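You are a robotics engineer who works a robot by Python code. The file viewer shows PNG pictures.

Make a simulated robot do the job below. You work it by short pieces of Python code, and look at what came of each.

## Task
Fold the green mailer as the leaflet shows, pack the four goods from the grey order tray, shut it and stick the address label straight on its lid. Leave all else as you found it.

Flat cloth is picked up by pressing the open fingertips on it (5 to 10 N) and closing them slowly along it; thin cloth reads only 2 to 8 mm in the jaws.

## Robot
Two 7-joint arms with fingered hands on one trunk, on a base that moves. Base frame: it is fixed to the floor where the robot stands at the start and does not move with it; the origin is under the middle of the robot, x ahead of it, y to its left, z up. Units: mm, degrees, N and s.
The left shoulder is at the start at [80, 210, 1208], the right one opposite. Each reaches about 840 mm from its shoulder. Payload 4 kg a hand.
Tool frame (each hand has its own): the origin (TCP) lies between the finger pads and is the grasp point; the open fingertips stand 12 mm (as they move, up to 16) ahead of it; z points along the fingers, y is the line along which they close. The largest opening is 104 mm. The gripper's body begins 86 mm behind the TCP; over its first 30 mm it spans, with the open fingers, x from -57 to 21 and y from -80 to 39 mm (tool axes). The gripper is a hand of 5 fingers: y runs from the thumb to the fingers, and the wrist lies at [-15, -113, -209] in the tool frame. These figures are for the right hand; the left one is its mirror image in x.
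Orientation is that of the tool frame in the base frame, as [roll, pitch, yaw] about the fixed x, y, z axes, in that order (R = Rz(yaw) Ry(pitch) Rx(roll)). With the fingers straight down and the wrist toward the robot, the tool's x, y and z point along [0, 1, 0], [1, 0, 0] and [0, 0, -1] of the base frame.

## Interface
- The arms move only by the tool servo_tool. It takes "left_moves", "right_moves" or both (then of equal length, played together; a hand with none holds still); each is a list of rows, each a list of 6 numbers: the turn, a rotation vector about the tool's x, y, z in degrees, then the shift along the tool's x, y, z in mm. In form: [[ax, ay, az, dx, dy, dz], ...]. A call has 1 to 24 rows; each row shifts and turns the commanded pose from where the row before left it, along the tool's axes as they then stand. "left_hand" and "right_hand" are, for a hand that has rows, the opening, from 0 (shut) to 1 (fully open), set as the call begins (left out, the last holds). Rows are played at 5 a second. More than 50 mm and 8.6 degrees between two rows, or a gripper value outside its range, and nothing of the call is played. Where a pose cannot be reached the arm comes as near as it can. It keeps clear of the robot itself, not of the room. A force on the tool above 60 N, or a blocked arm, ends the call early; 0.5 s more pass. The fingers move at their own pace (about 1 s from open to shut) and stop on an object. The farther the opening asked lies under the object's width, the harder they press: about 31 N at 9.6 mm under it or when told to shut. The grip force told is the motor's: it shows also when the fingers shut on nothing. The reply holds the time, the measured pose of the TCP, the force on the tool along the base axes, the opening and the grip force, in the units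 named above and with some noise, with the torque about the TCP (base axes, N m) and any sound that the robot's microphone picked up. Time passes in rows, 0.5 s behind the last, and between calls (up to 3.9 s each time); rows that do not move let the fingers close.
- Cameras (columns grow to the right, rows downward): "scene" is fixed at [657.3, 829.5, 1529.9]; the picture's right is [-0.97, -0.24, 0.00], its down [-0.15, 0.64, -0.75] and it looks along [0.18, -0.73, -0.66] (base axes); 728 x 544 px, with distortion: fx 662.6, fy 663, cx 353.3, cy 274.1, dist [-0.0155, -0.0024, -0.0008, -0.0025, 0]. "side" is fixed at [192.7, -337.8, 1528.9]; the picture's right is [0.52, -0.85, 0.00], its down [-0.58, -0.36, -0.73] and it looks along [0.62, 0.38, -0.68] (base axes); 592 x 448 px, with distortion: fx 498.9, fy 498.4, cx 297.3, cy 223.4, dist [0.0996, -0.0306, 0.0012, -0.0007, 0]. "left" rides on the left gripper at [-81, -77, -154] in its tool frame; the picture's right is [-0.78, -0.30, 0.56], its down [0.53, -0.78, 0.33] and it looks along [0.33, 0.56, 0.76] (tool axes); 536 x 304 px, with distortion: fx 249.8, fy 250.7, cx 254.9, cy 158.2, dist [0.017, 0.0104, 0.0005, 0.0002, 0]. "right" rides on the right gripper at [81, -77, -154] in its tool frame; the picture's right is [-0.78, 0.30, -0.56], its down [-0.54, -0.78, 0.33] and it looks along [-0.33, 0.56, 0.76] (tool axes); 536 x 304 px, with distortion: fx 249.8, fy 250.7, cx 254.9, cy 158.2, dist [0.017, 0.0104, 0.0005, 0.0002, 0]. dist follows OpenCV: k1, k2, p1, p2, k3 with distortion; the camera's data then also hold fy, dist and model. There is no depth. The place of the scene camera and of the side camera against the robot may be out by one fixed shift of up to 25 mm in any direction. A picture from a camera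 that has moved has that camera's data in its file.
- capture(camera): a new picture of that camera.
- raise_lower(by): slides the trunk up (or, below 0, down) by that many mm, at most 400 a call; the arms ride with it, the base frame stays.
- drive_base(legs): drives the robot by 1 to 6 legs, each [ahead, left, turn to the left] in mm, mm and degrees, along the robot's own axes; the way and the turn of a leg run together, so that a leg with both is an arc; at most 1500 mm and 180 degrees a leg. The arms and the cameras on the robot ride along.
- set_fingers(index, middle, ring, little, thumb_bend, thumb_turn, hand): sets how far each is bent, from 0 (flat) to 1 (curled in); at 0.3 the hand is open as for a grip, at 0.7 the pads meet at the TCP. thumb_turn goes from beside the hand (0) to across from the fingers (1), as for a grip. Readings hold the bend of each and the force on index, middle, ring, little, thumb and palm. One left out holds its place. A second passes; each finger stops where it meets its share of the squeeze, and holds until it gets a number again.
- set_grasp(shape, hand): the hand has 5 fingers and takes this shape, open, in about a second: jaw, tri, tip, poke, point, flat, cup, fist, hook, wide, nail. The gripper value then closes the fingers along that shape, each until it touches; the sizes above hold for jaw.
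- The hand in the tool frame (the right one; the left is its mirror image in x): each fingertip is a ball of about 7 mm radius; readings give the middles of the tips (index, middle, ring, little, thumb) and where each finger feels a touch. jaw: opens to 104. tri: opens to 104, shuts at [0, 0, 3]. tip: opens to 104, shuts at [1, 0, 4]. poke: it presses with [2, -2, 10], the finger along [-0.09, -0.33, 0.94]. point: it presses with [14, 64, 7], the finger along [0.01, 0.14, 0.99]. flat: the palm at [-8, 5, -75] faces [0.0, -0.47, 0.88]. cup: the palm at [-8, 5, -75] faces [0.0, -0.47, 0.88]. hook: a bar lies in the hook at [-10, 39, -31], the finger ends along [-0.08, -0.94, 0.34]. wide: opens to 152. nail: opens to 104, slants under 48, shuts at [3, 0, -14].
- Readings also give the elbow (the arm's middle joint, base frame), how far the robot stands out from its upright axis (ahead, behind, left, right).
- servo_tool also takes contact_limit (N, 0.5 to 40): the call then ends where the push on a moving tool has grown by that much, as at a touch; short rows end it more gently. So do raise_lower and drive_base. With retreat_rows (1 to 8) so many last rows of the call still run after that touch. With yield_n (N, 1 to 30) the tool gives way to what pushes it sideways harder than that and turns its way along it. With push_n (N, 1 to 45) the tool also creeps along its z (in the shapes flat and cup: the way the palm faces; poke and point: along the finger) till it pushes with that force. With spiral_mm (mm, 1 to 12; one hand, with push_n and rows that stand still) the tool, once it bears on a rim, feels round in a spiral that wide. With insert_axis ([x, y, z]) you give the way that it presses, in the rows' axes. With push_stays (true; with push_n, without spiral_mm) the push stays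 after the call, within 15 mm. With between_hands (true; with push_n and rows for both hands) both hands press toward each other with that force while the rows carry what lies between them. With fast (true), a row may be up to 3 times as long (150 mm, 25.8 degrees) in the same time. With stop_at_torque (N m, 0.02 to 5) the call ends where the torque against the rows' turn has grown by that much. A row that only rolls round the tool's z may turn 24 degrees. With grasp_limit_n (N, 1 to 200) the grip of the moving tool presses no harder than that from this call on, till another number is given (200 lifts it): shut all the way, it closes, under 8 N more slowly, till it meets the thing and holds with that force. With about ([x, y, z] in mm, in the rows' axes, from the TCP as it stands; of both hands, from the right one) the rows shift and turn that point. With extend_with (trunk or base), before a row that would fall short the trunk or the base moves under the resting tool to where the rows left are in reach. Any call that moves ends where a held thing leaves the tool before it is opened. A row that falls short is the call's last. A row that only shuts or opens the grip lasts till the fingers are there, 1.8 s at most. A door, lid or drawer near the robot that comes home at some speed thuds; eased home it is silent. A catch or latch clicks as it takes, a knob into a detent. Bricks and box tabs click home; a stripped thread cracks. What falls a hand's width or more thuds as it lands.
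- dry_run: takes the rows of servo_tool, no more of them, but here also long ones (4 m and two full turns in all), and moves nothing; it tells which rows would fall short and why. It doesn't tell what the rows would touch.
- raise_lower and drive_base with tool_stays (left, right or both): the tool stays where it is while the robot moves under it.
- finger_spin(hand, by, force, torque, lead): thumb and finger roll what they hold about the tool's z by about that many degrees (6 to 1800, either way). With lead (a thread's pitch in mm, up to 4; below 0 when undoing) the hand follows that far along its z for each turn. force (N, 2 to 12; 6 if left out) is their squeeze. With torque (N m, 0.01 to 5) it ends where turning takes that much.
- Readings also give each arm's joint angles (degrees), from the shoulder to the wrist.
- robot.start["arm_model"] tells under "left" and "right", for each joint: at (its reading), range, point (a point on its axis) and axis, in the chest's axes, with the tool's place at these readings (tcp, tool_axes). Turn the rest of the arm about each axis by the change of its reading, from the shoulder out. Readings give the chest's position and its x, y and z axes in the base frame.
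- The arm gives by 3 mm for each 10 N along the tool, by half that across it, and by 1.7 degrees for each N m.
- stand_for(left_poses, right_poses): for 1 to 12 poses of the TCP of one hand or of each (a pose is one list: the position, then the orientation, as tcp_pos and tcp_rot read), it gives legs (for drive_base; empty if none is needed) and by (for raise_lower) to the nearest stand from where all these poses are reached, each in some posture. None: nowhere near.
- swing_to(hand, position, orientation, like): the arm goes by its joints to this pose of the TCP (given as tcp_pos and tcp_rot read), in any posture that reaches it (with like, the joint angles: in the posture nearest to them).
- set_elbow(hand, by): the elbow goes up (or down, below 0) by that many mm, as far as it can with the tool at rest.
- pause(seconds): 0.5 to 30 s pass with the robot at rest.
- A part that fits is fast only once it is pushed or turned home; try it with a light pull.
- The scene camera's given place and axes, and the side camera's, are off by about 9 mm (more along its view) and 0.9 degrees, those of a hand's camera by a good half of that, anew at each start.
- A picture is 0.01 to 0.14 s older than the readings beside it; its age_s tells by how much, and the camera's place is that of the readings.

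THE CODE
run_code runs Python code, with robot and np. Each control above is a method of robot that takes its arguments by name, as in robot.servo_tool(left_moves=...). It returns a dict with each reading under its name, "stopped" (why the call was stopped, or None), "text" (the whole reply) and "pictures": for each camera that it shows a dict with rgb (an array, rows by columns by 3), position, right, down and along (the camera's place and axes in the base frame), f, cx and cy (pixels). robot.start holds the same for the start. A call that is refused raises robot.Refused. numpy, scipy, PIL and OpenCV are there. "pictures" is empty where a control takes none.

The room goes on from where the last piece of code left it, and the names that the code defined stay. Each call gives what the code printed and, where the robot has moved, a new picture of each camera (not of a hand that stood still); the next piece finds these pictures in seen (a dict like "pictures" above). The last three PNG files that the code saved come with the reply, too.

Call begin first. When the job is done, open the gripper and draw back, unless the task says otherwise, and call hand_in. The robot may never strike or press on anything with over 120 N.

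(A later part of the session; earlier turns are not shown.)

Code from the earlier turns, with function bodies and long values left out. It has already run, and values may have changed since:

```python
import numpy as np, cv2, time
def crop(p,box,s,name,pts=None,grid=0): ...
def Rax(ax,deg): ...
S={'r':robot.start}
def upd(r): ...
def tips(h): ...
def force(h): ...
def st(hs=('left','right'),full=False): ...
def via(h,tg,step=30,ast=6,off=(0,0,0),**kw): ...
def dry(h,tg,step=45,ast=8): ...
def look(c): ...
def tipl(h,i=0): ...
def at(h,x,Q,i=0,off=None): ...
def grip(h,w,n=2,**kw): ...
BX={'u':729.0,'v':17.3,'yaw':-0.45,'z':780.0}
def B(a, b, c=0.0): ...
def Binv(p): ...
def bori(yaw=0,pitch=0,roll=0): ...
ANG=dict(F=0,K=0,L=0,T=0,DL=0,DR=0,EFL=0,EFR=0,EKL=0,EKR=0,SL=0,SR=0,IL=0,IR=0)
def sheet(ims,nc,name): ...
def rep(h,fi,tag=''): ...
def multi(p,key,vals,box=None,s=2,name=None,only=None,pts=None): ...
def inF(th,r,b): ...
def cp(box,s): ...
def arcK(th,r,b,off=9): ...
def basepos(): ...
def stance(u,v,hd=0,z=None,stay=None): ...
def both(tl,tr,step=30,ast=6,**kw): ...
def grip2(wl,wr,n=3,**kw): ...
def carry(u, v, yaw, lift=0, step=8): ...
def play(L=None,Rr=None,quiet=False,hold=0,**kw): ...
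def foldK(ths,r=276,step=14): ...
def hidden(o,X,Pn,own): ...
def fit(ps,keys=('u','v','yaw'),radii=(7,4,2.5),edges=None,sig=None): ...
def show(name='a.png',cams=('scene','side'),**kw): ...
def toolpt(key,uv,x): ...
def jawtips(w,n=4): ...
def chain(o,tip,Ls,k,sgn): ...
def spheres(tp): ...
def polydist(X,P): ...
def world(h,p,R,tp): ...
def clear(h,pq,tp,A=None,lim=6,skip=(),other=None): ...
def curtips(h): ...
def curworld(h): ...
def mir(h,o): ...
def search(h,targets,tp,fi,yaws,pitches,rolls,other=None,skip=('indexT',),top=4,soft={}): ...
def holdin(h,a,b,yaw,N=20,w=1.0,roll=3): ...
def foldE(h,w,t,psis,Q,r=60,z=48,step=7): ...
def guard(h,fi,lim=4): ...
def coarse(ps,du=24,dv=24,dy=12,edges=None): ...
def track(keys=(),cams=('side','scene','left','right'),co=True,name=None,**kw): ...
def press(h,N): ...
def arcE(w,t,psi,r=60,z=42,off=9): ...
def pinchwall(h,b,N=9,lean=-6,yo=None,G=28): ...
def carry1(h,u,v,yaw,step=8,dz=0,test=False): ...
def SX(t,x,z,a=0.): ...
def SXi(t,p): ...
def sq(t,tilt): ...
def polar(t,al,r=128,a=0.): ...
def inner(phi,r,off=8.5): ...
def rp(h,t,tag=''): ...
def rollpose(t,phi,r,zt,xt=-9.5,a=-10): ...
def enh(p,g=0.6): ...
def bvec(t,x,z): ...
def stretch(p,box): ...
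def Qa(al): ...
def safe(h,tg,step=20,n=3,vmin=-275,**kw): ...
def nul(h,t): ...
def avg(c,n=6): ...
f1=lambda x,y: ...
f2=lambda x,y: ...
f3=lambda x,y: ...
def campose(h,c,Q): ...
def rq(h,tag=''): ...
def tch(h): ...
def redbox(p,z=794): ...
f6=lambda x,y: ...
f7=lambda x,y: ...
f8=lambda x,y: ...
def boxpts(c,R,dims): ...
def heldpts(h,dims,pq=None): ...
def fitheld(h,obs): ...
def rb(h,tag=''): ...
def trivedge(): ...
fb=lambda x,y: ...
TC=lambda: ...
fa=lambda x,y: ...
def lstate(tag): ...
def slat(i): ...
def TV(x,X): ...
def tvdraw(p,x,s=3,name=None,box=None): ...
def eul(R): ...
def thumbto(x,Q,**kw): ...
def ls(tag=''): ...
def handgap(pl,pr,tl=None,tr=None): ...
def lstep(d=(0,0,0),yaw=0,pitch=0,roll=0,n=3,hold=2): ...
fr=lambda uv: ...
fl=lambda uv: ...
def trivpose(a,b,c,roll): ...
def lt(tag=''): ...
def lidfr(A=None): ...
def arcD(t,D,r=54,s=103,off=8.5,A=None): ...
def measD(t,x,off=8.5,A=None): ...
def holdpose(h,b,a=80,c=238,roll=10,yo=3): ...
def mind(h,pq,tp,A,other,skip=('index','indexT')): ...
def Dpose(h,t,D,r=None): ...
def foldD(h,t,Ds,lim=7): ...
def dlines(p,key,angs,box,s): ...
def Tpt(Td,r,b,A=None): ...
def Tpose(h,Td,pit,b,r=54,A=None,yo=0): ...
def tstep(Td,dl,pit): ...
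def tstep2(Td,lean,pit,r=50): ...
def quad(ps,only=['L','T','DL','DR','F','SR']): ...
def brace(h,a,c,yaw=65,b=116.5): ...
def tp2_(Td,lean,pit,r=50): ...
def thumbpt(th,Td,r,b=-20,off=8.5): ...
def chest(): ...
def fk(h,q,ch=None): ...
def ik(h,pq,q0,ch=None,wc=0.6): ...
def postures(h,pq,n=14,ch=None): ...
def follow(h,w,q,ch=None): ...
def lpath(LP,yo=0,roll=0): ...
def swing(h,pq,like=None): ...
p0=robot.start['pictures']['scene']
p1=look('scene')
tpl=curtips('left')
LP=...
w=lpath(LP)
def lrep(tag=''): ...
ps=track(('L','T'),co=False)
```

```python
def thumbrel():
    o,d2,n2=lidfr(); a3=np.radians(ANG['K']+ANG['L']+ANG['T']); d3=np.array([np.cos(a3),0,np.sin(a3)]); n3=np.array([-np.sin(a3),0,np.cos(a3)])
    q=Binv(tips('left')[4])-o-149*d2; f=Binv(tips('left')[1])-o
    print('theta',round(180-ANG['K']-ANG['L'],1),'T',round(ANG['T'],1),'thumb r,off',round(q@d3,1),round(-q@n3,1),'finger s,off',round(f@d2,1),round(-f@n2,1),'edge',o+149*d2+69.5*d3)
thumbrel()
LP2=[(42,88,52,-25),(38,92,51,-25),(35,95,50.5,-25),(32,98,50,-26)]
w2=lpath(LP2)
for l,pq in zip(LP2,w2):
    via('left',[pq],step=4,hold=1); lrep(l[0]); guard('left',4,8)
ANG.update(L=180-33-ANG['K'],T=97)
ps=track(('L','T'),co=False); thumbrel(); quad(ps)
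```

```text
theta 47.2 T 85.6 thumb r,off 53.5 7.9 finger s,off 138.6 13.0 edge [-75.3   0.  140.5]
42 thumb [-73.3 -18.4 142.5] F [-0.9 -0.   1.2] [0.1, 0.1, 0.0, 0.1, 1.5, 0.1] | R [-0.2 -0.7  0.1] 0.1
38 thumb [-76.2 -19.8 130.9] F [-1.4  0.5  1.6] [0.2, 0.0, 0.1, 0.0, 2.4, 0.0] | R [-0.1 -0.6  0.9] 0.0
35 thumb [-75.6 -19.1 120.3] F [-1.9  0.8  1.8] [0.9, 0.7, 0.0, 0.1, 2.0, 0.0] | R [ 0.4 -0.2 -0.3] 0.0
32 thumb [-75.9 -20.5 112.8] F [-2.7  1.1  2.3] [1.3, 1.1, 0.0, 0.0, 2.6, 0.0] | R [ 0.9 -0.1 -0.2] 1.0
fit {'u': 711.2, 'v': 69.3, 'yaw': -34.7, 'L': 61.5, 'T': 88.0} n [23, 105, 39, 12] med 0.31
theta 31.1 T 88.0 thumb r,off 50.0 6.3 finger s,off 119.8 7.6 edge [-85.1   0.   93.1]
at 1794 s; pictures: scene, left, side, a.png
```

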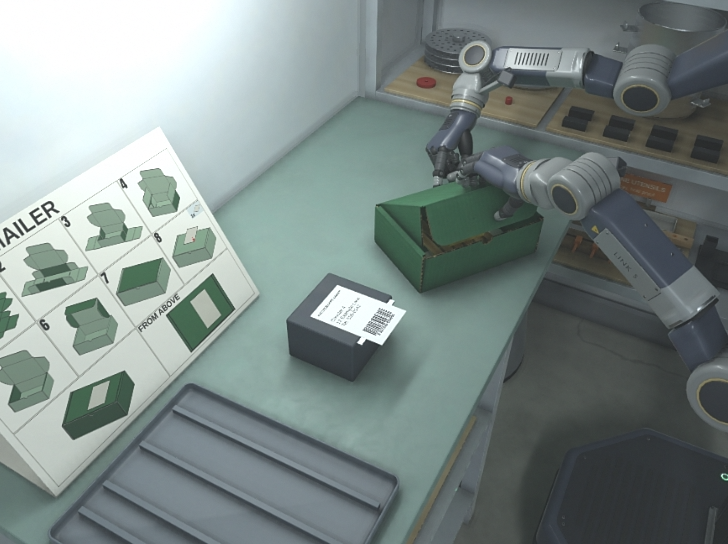

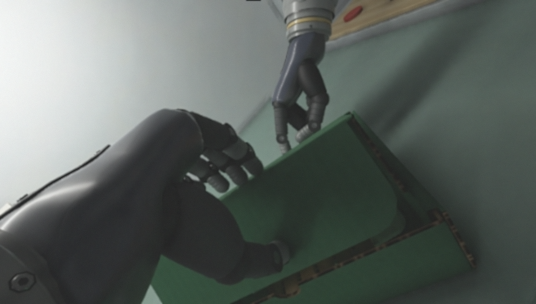

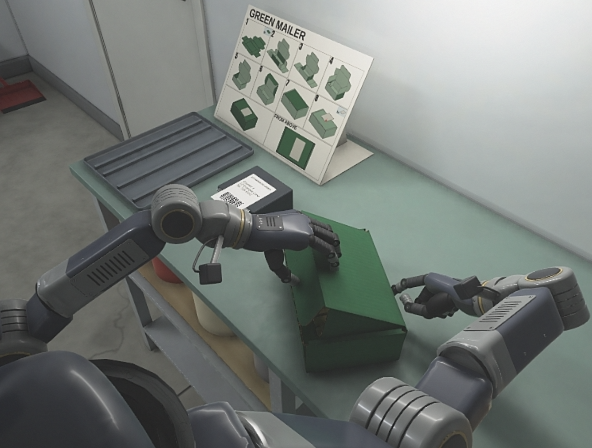

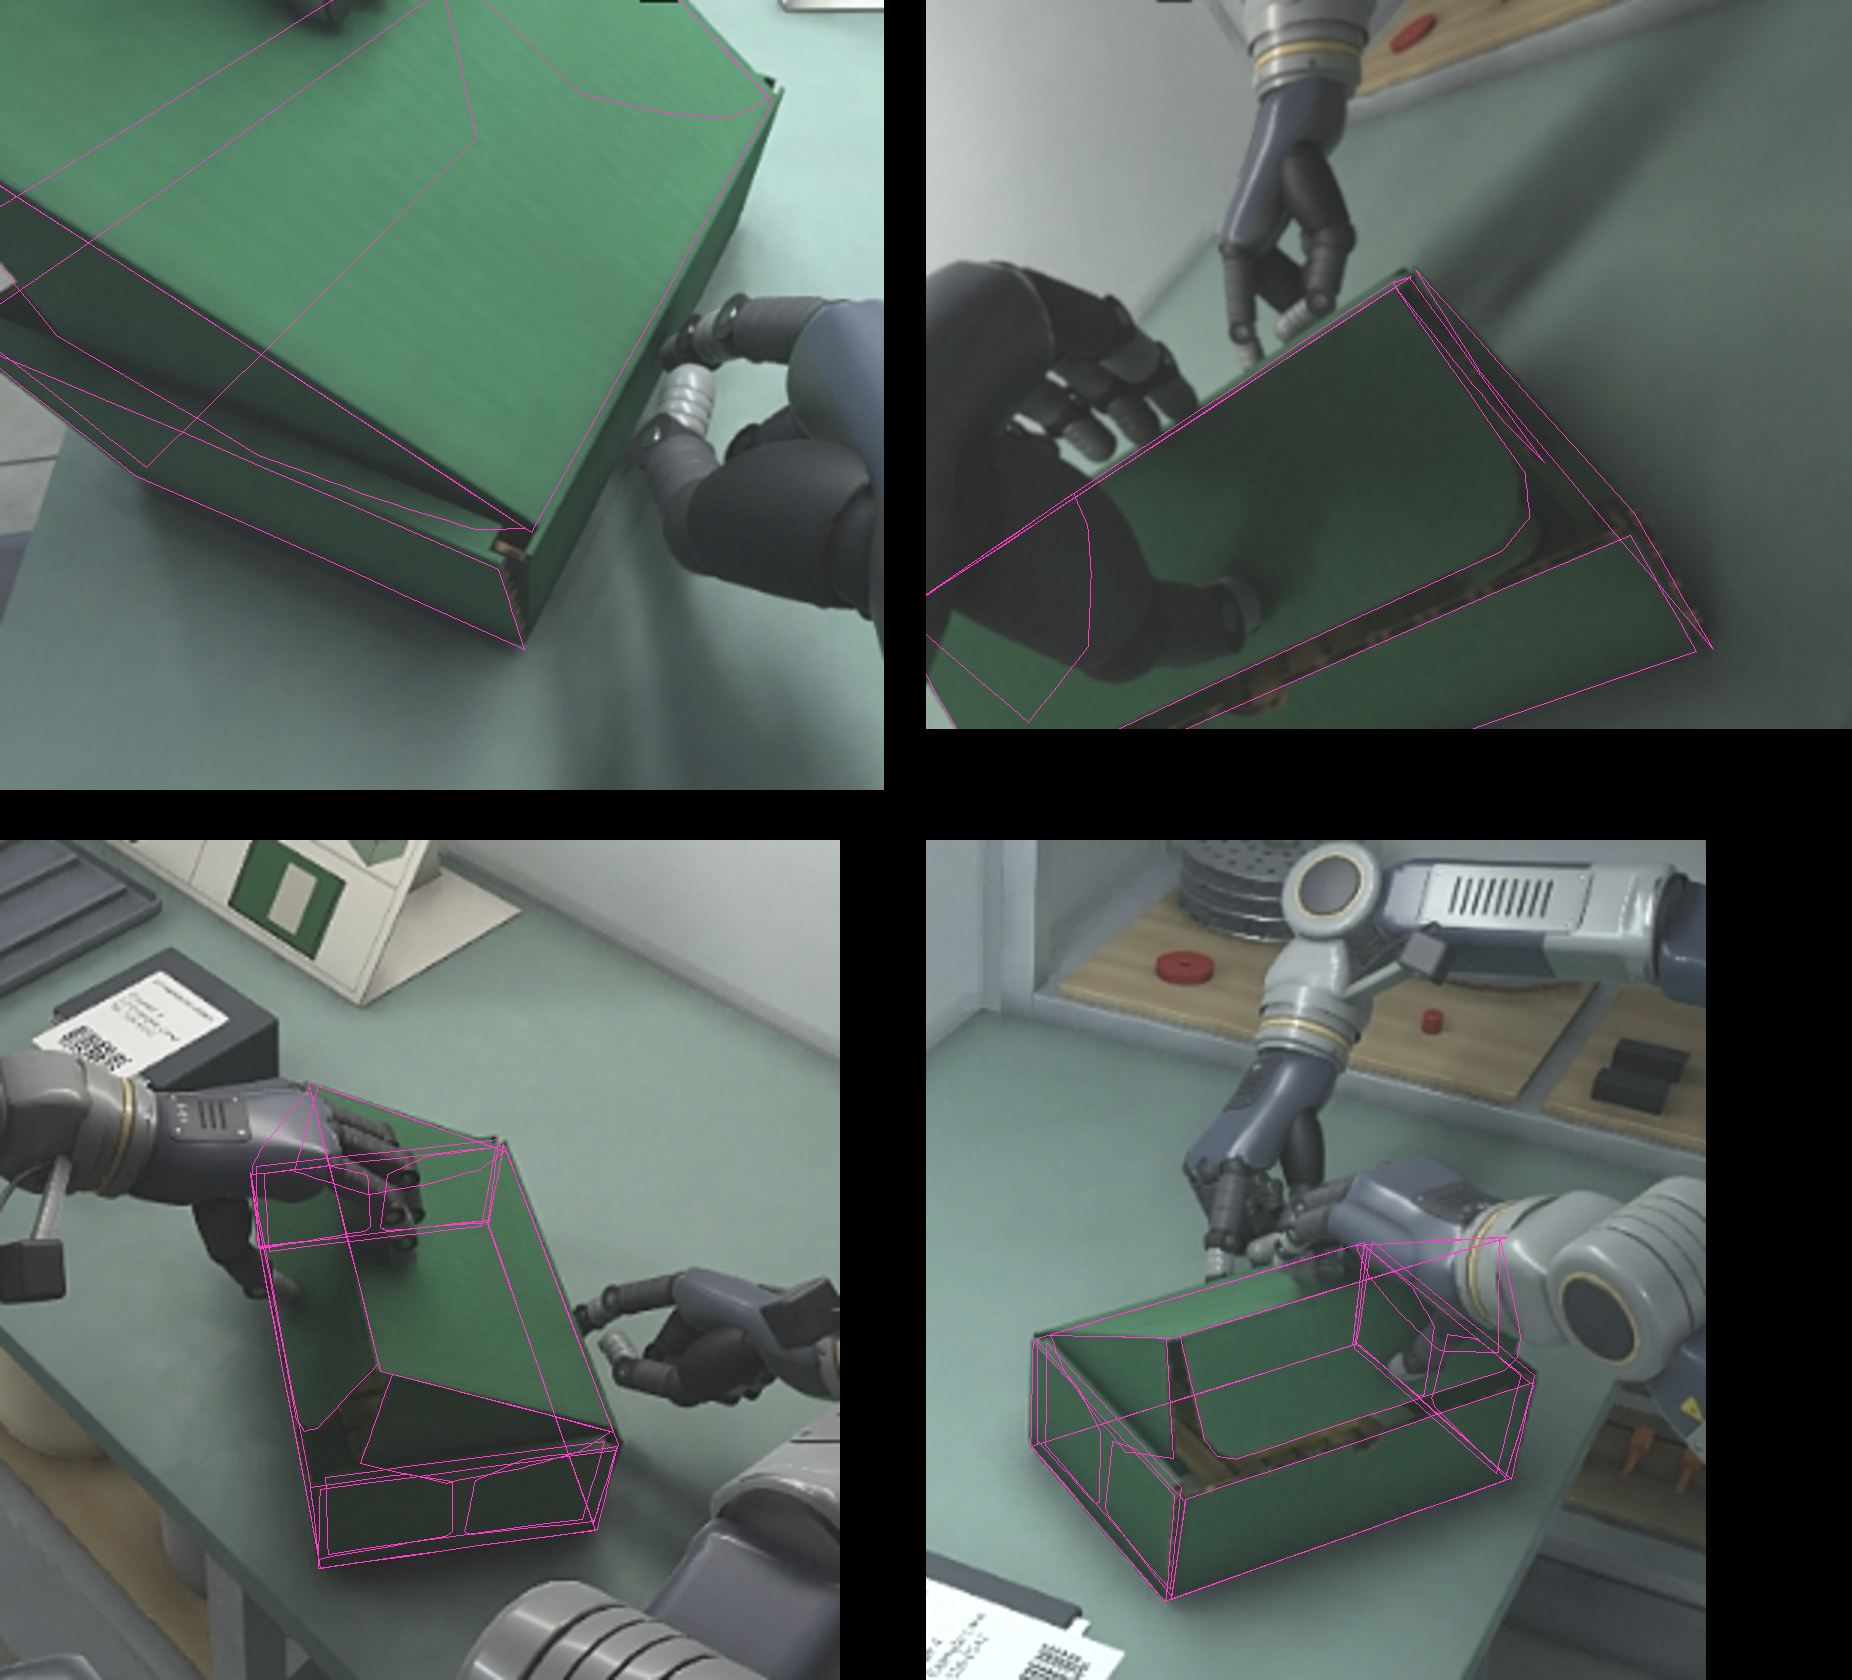

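```python
def lp(th,Td,r,pit,off=6.3):
    x,A=thumbpt(th,Td,r,off=off); return at('left',B(*x),bori(0,pit,0),i=4)
for l in [(30.5,93,49.5,-26),(30,97,49,-26),(29,101,48.5,-27)]:
    via('left',[lp(*l)],step=3,hold=1); lrep(l[:2]); guard('left',4,10)
ANG.update(L=180-29-ANG['K'],T=99)
ps=track(('L','T'),co=False); thumbrel(); quad(ps)
```

```text
(30.5, 93) thumb [-76.1 -19.2 111.2] F [-2.9  0.3  2.5] [1.6, 1.1, 0.1, 0.0, 2.9, 0.0] | R [ 2.1 -0.1 -0.4] 2.1
(30, 97) thumb [-76.4 -20.4 105.5] F [-3.6  0.1  3.8] [1.1, 1.3, 0.0, 0.0, 3.0, 0.1] | R [ 2.2  0.6 -0.1] 2.2
(29, 101) thumb [-70.8 -19.3 104.1] F [-3.8  0.6  1.1] [0.9, 0.3, 0.1, 0.1, 3.5, 0.1] | R [ 2.7  0.3 -1.3] 2.5
fit {'u': 711.9, 'v': 68.3, 'yaw': -34.4, 'L': 63.1, 'T': 100.4} n [18, 98, 32, 15] med 0.36
theta 29.5 T 100.4 thumb r,off 48.8 7.2 finger s,off 109.1 7.6 edge [-72.    0.   82.2]
at 1797 s; pictures: scene, right, left, side, a.png
```

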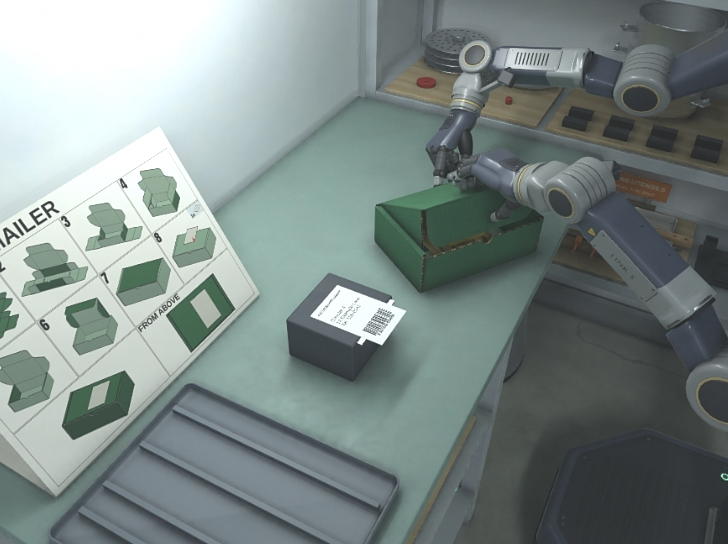

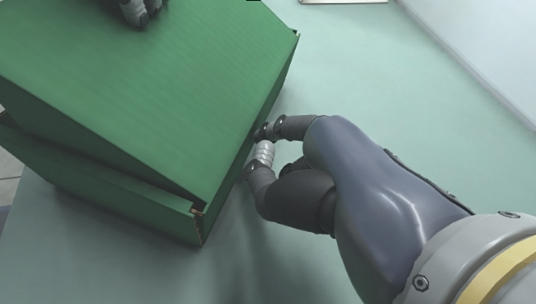

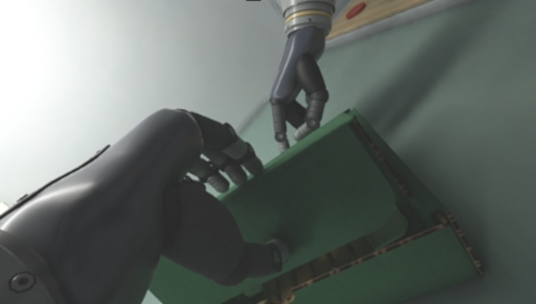

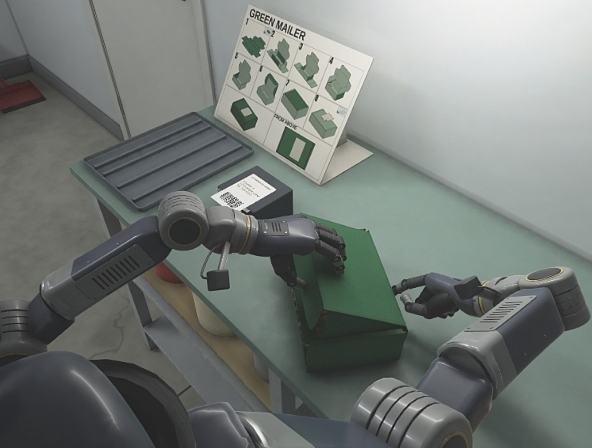

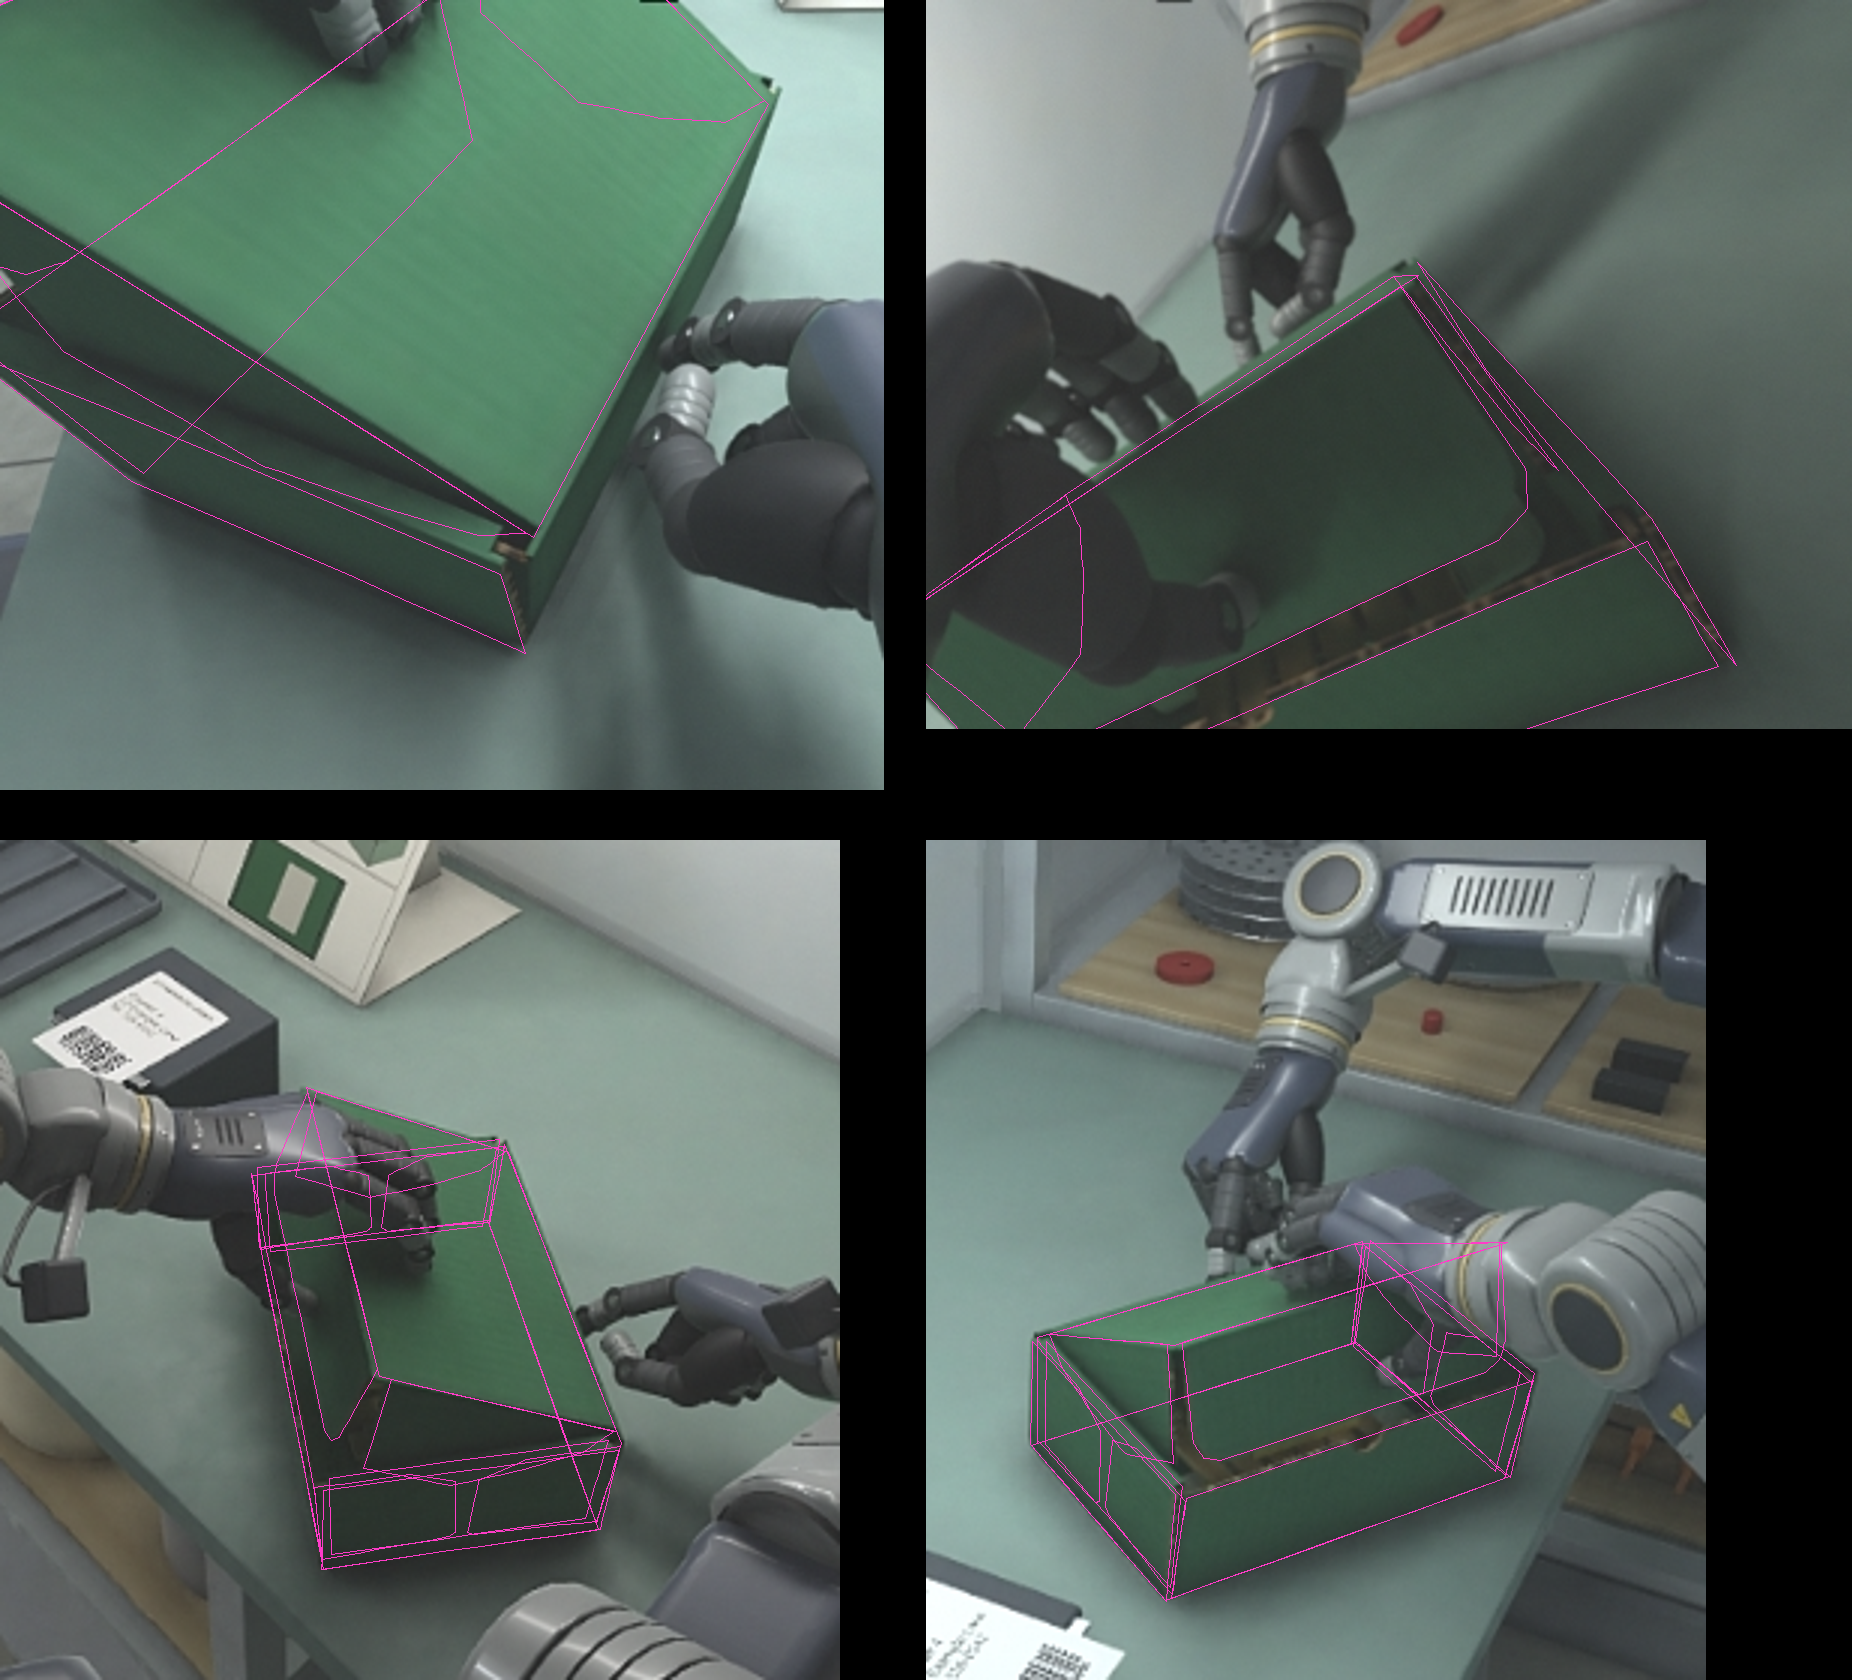

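```python
for l in [(27,101,48.5,-27),(25,101,48.3,-27),(23,100.5,48,-27)]:
    via('left',[lp(*l,off=6.8)],step=3,hold=1); lrep(l[:2]); guard('left',4,10)
ANG.update(L=180-23.5-ANG['K'],T=100)
ps=track(('L','T'),co=False); thumbrel()
sheet([crop(ps[3],(0,0,340,304),2.6,None),crop(ps[2],(150,0,536,304),2.4,None),crop(ps[0],(260,210,440,390),4.6,None),crop(ps[1],(360,110,560,310),4.2,None)],2,'a.png')
```

```text
(27, 101) thumb [-72.5 -20.   98.7] F [-2.1  1.1  3.2] [1.6, 1.1, 0.1, 0.0, 2.5, 0.1] | R [ 2.3  0.5 -0.4] 2.7
(25, 101) thumb [-73.3 -20.4  93.8] F [-2.8  1.3  2.4] [1.9, 0.8, 0.0, 0.1, 2.4, 0.1] | R [2.9 0.2 0.6] 2.9
(23, 100.5) thumb [-74.7 -20.6  85.7] F [-3.8 -0.3  1.7] [0.8, 1.3, 0.0, 0.1, 3.1, 0.1] | R [ 2.4 -0.5 -0.6] 2.8
fit {'u': 711.4, 'v': 69.5, 'yaw': -34.4, 'L': 73.2, 'T': 97.0} n [8, 77, 24, 14] med 0.28
theta 19.4 T 97.0 thumb r,off 40.2 5.0 finger s,off 101.5 9.2 edge [-75.   0.  56.]
at 1800 s; pictures: scene, right, left, side, a.png
```

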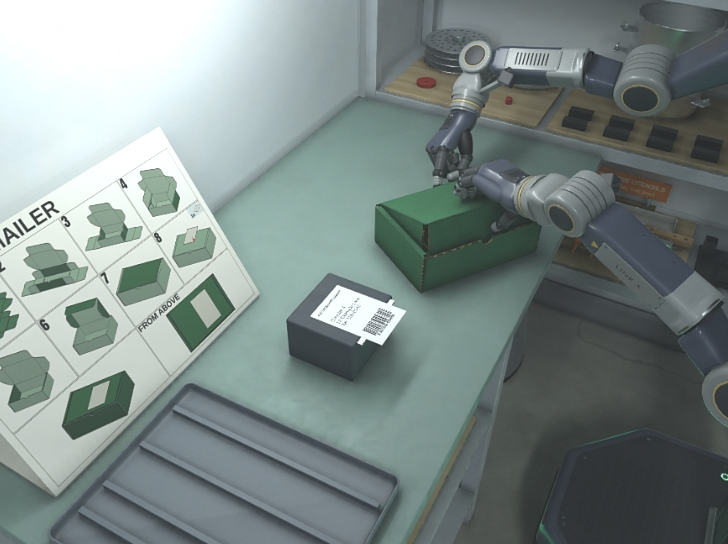

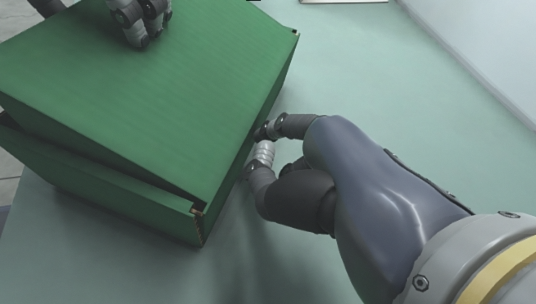

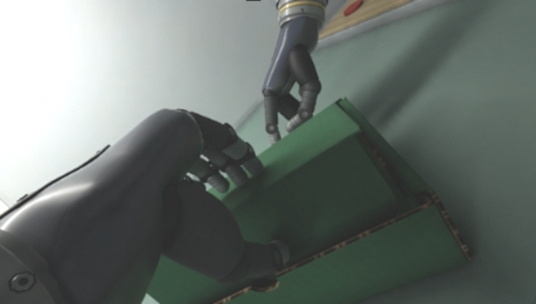

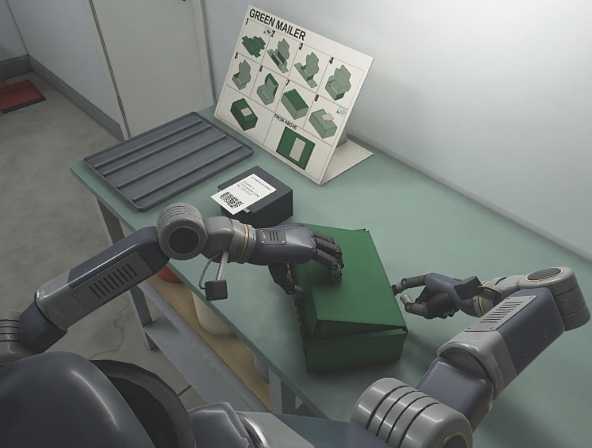

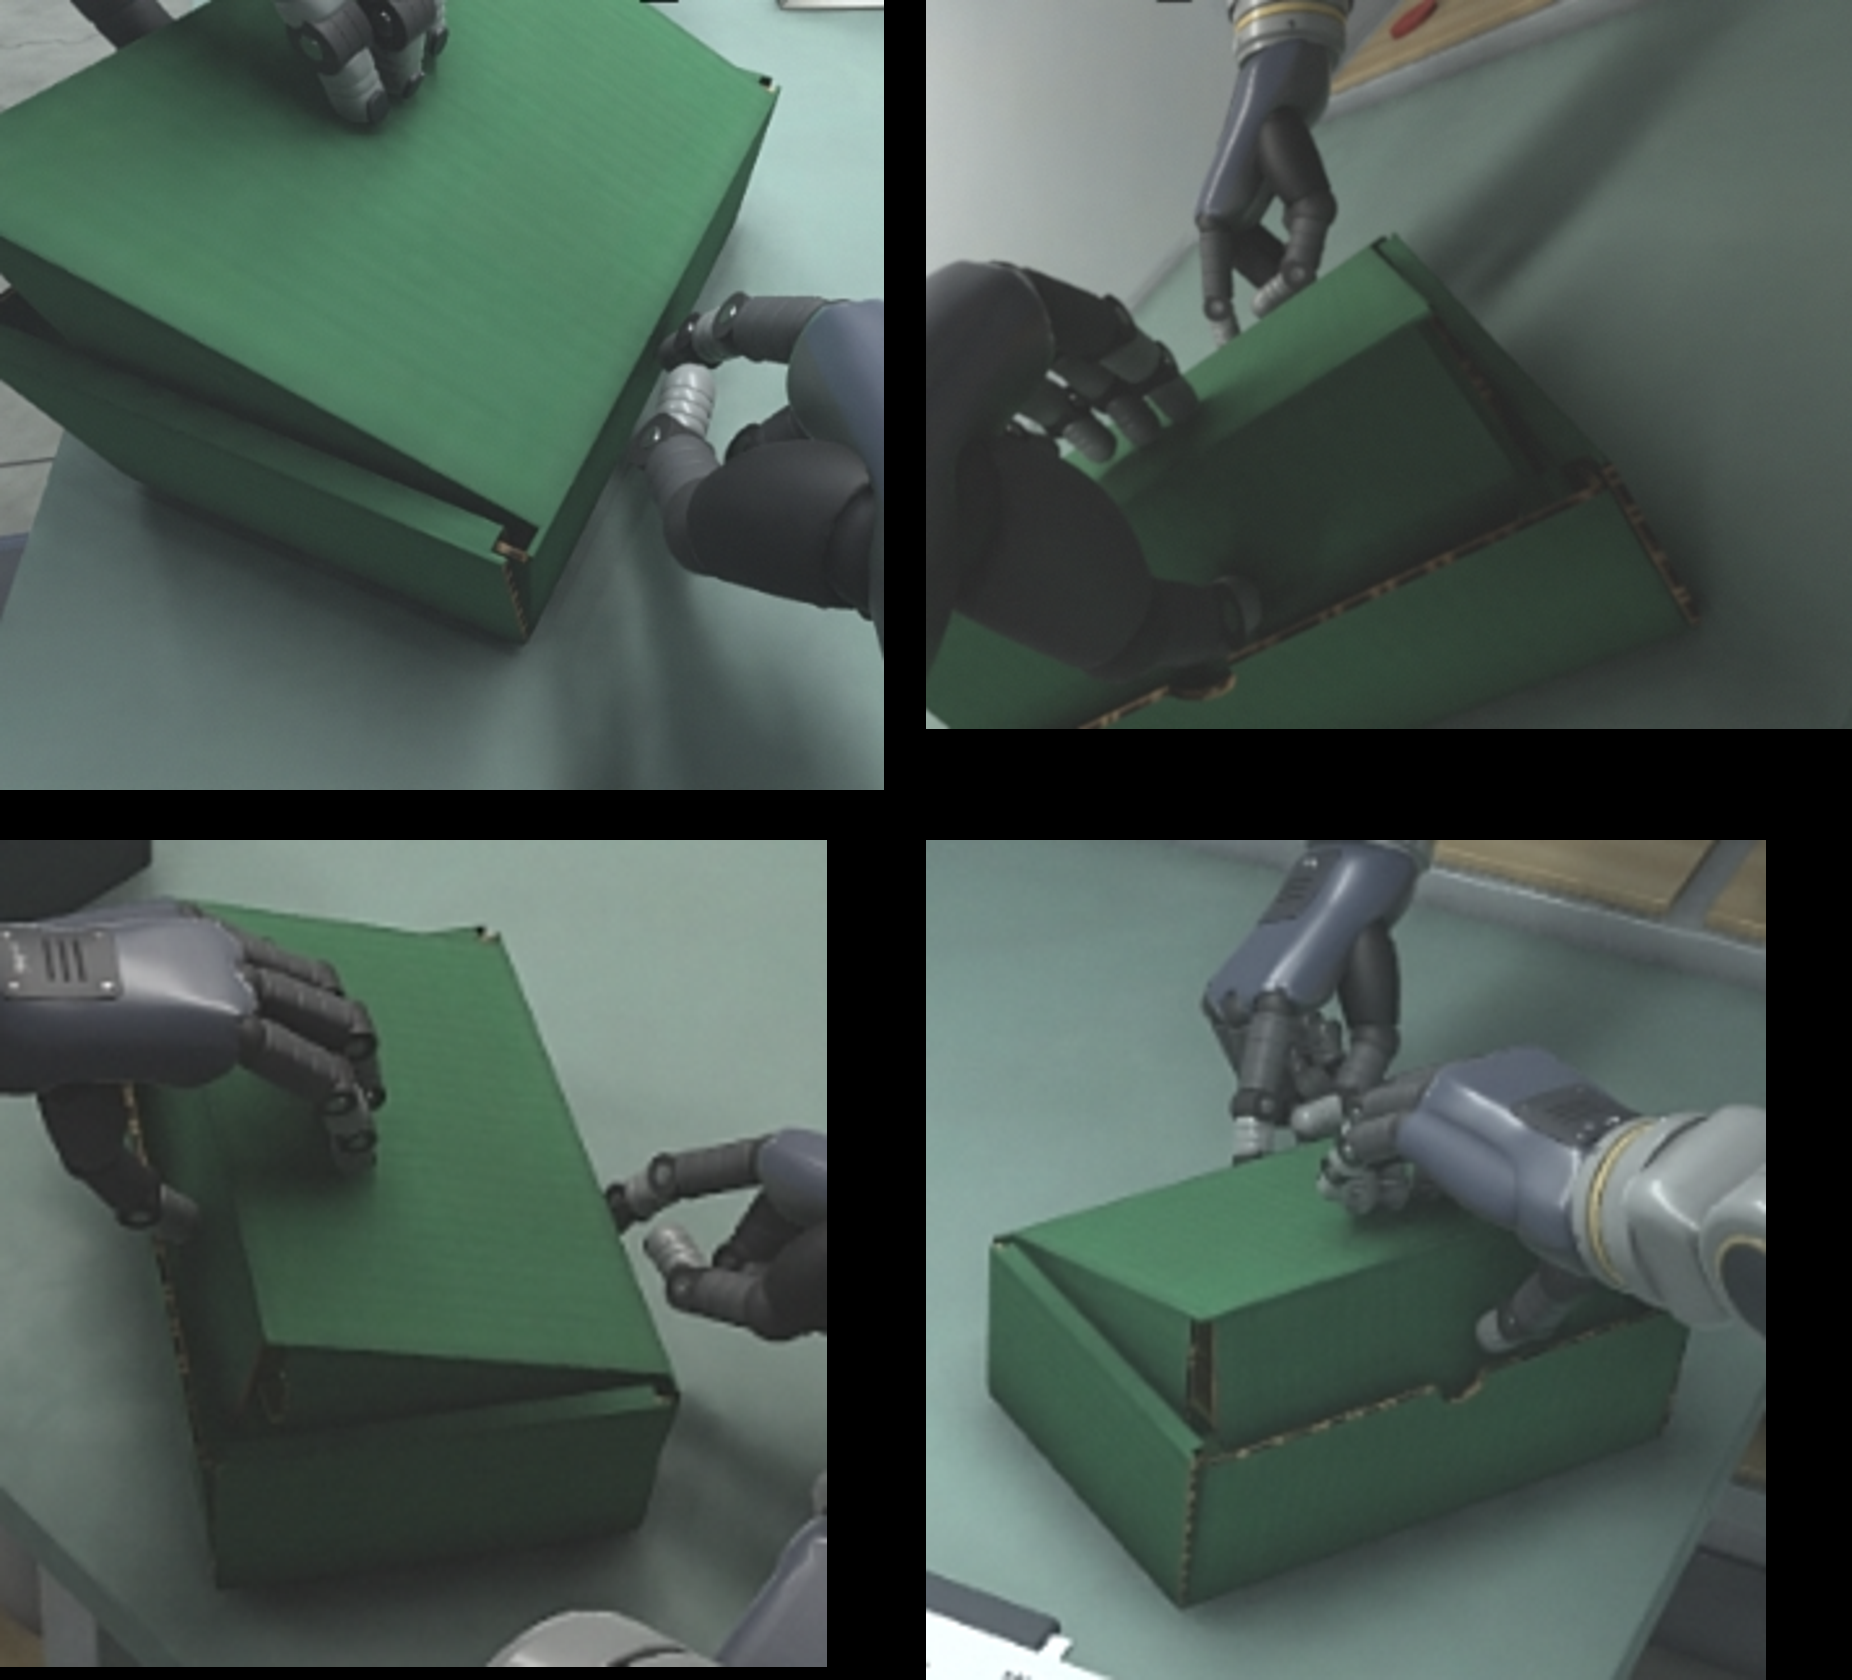

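```python
f0=tips('left')[1]; print(Binv(f0))
offm=tipl('left',1)
for pit,dz in ((-21,-1),(-15,-2),(-8,-3)):
    via('left',[at('left',f0+[0,0,dz],bori(0,pit,0),off=offm)],step=4,ast=3,off=offm,hold=1); lrep(pit); guard('left',4,10)
print(S['r']['left_bend'])
upd(robot.set_fingers(hand='left',thumb_bend=0.3)); lrep('open'); print(Binv(tips('left')))
ps=track(('L','T'),co=False); thumbrel(); quad(ps)
```

```text
[-12.2 -10.2 116.8]
-21 thumb [-75.9 -19.1  93.9] F [-1.1 -0.9  2.5] [0.3, 2.7, 0.1, 0.1, 2.0, 0.1] | R [2.9 1.1 0.3] 2.6
-15 thumb [-77.  -21.5  97.9] F [0.5 1.3 2.1] [0.0, 2.2, 0.0, 0.0, 0.3, 0.0] | R [0.6 0.  0.7] 0.8
-8 thumb [-80.8 -21.1 105.8] F [-0.2  0.1  0. ] [0.0, 0.4, 0.0, 0.0, 0.0, 0.0] | R [ 0.2 -1.1 -0.7] 0.0
[0.5, 0.5, 0.49, 0.5, 0.5, 1.0]
open thumb [-105.2  -16.2  104.2] F [ 0.4 -0.  -0.3] [0.0, 0.0, 0.1, 0.0, 0.0, 0.0] | R [-0.2  1.  -1.1] 0.2
[[ -13.4  -26.9  114.6]
 [ -14.1   -9.4  114. ]
 [ -13.5    7.4  117.5]
 [ -13.1   22.2  129.7]
 [-105.2  -16.2  104.2]]
fit {'u': 711.0, 'v': 72.9, 'yaw': -33.8, 'L': 93.7, 'T': 93.7} n [26, 70, 62, 6] med 0.52
theta -1.1 T 93.7 thumb r,off -35.5 31.7 finger s,off 91.6 41.3 edge [-62.7   0.    2.3]
at 1805 s; pictures: scene, right, left, side, a.png
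```

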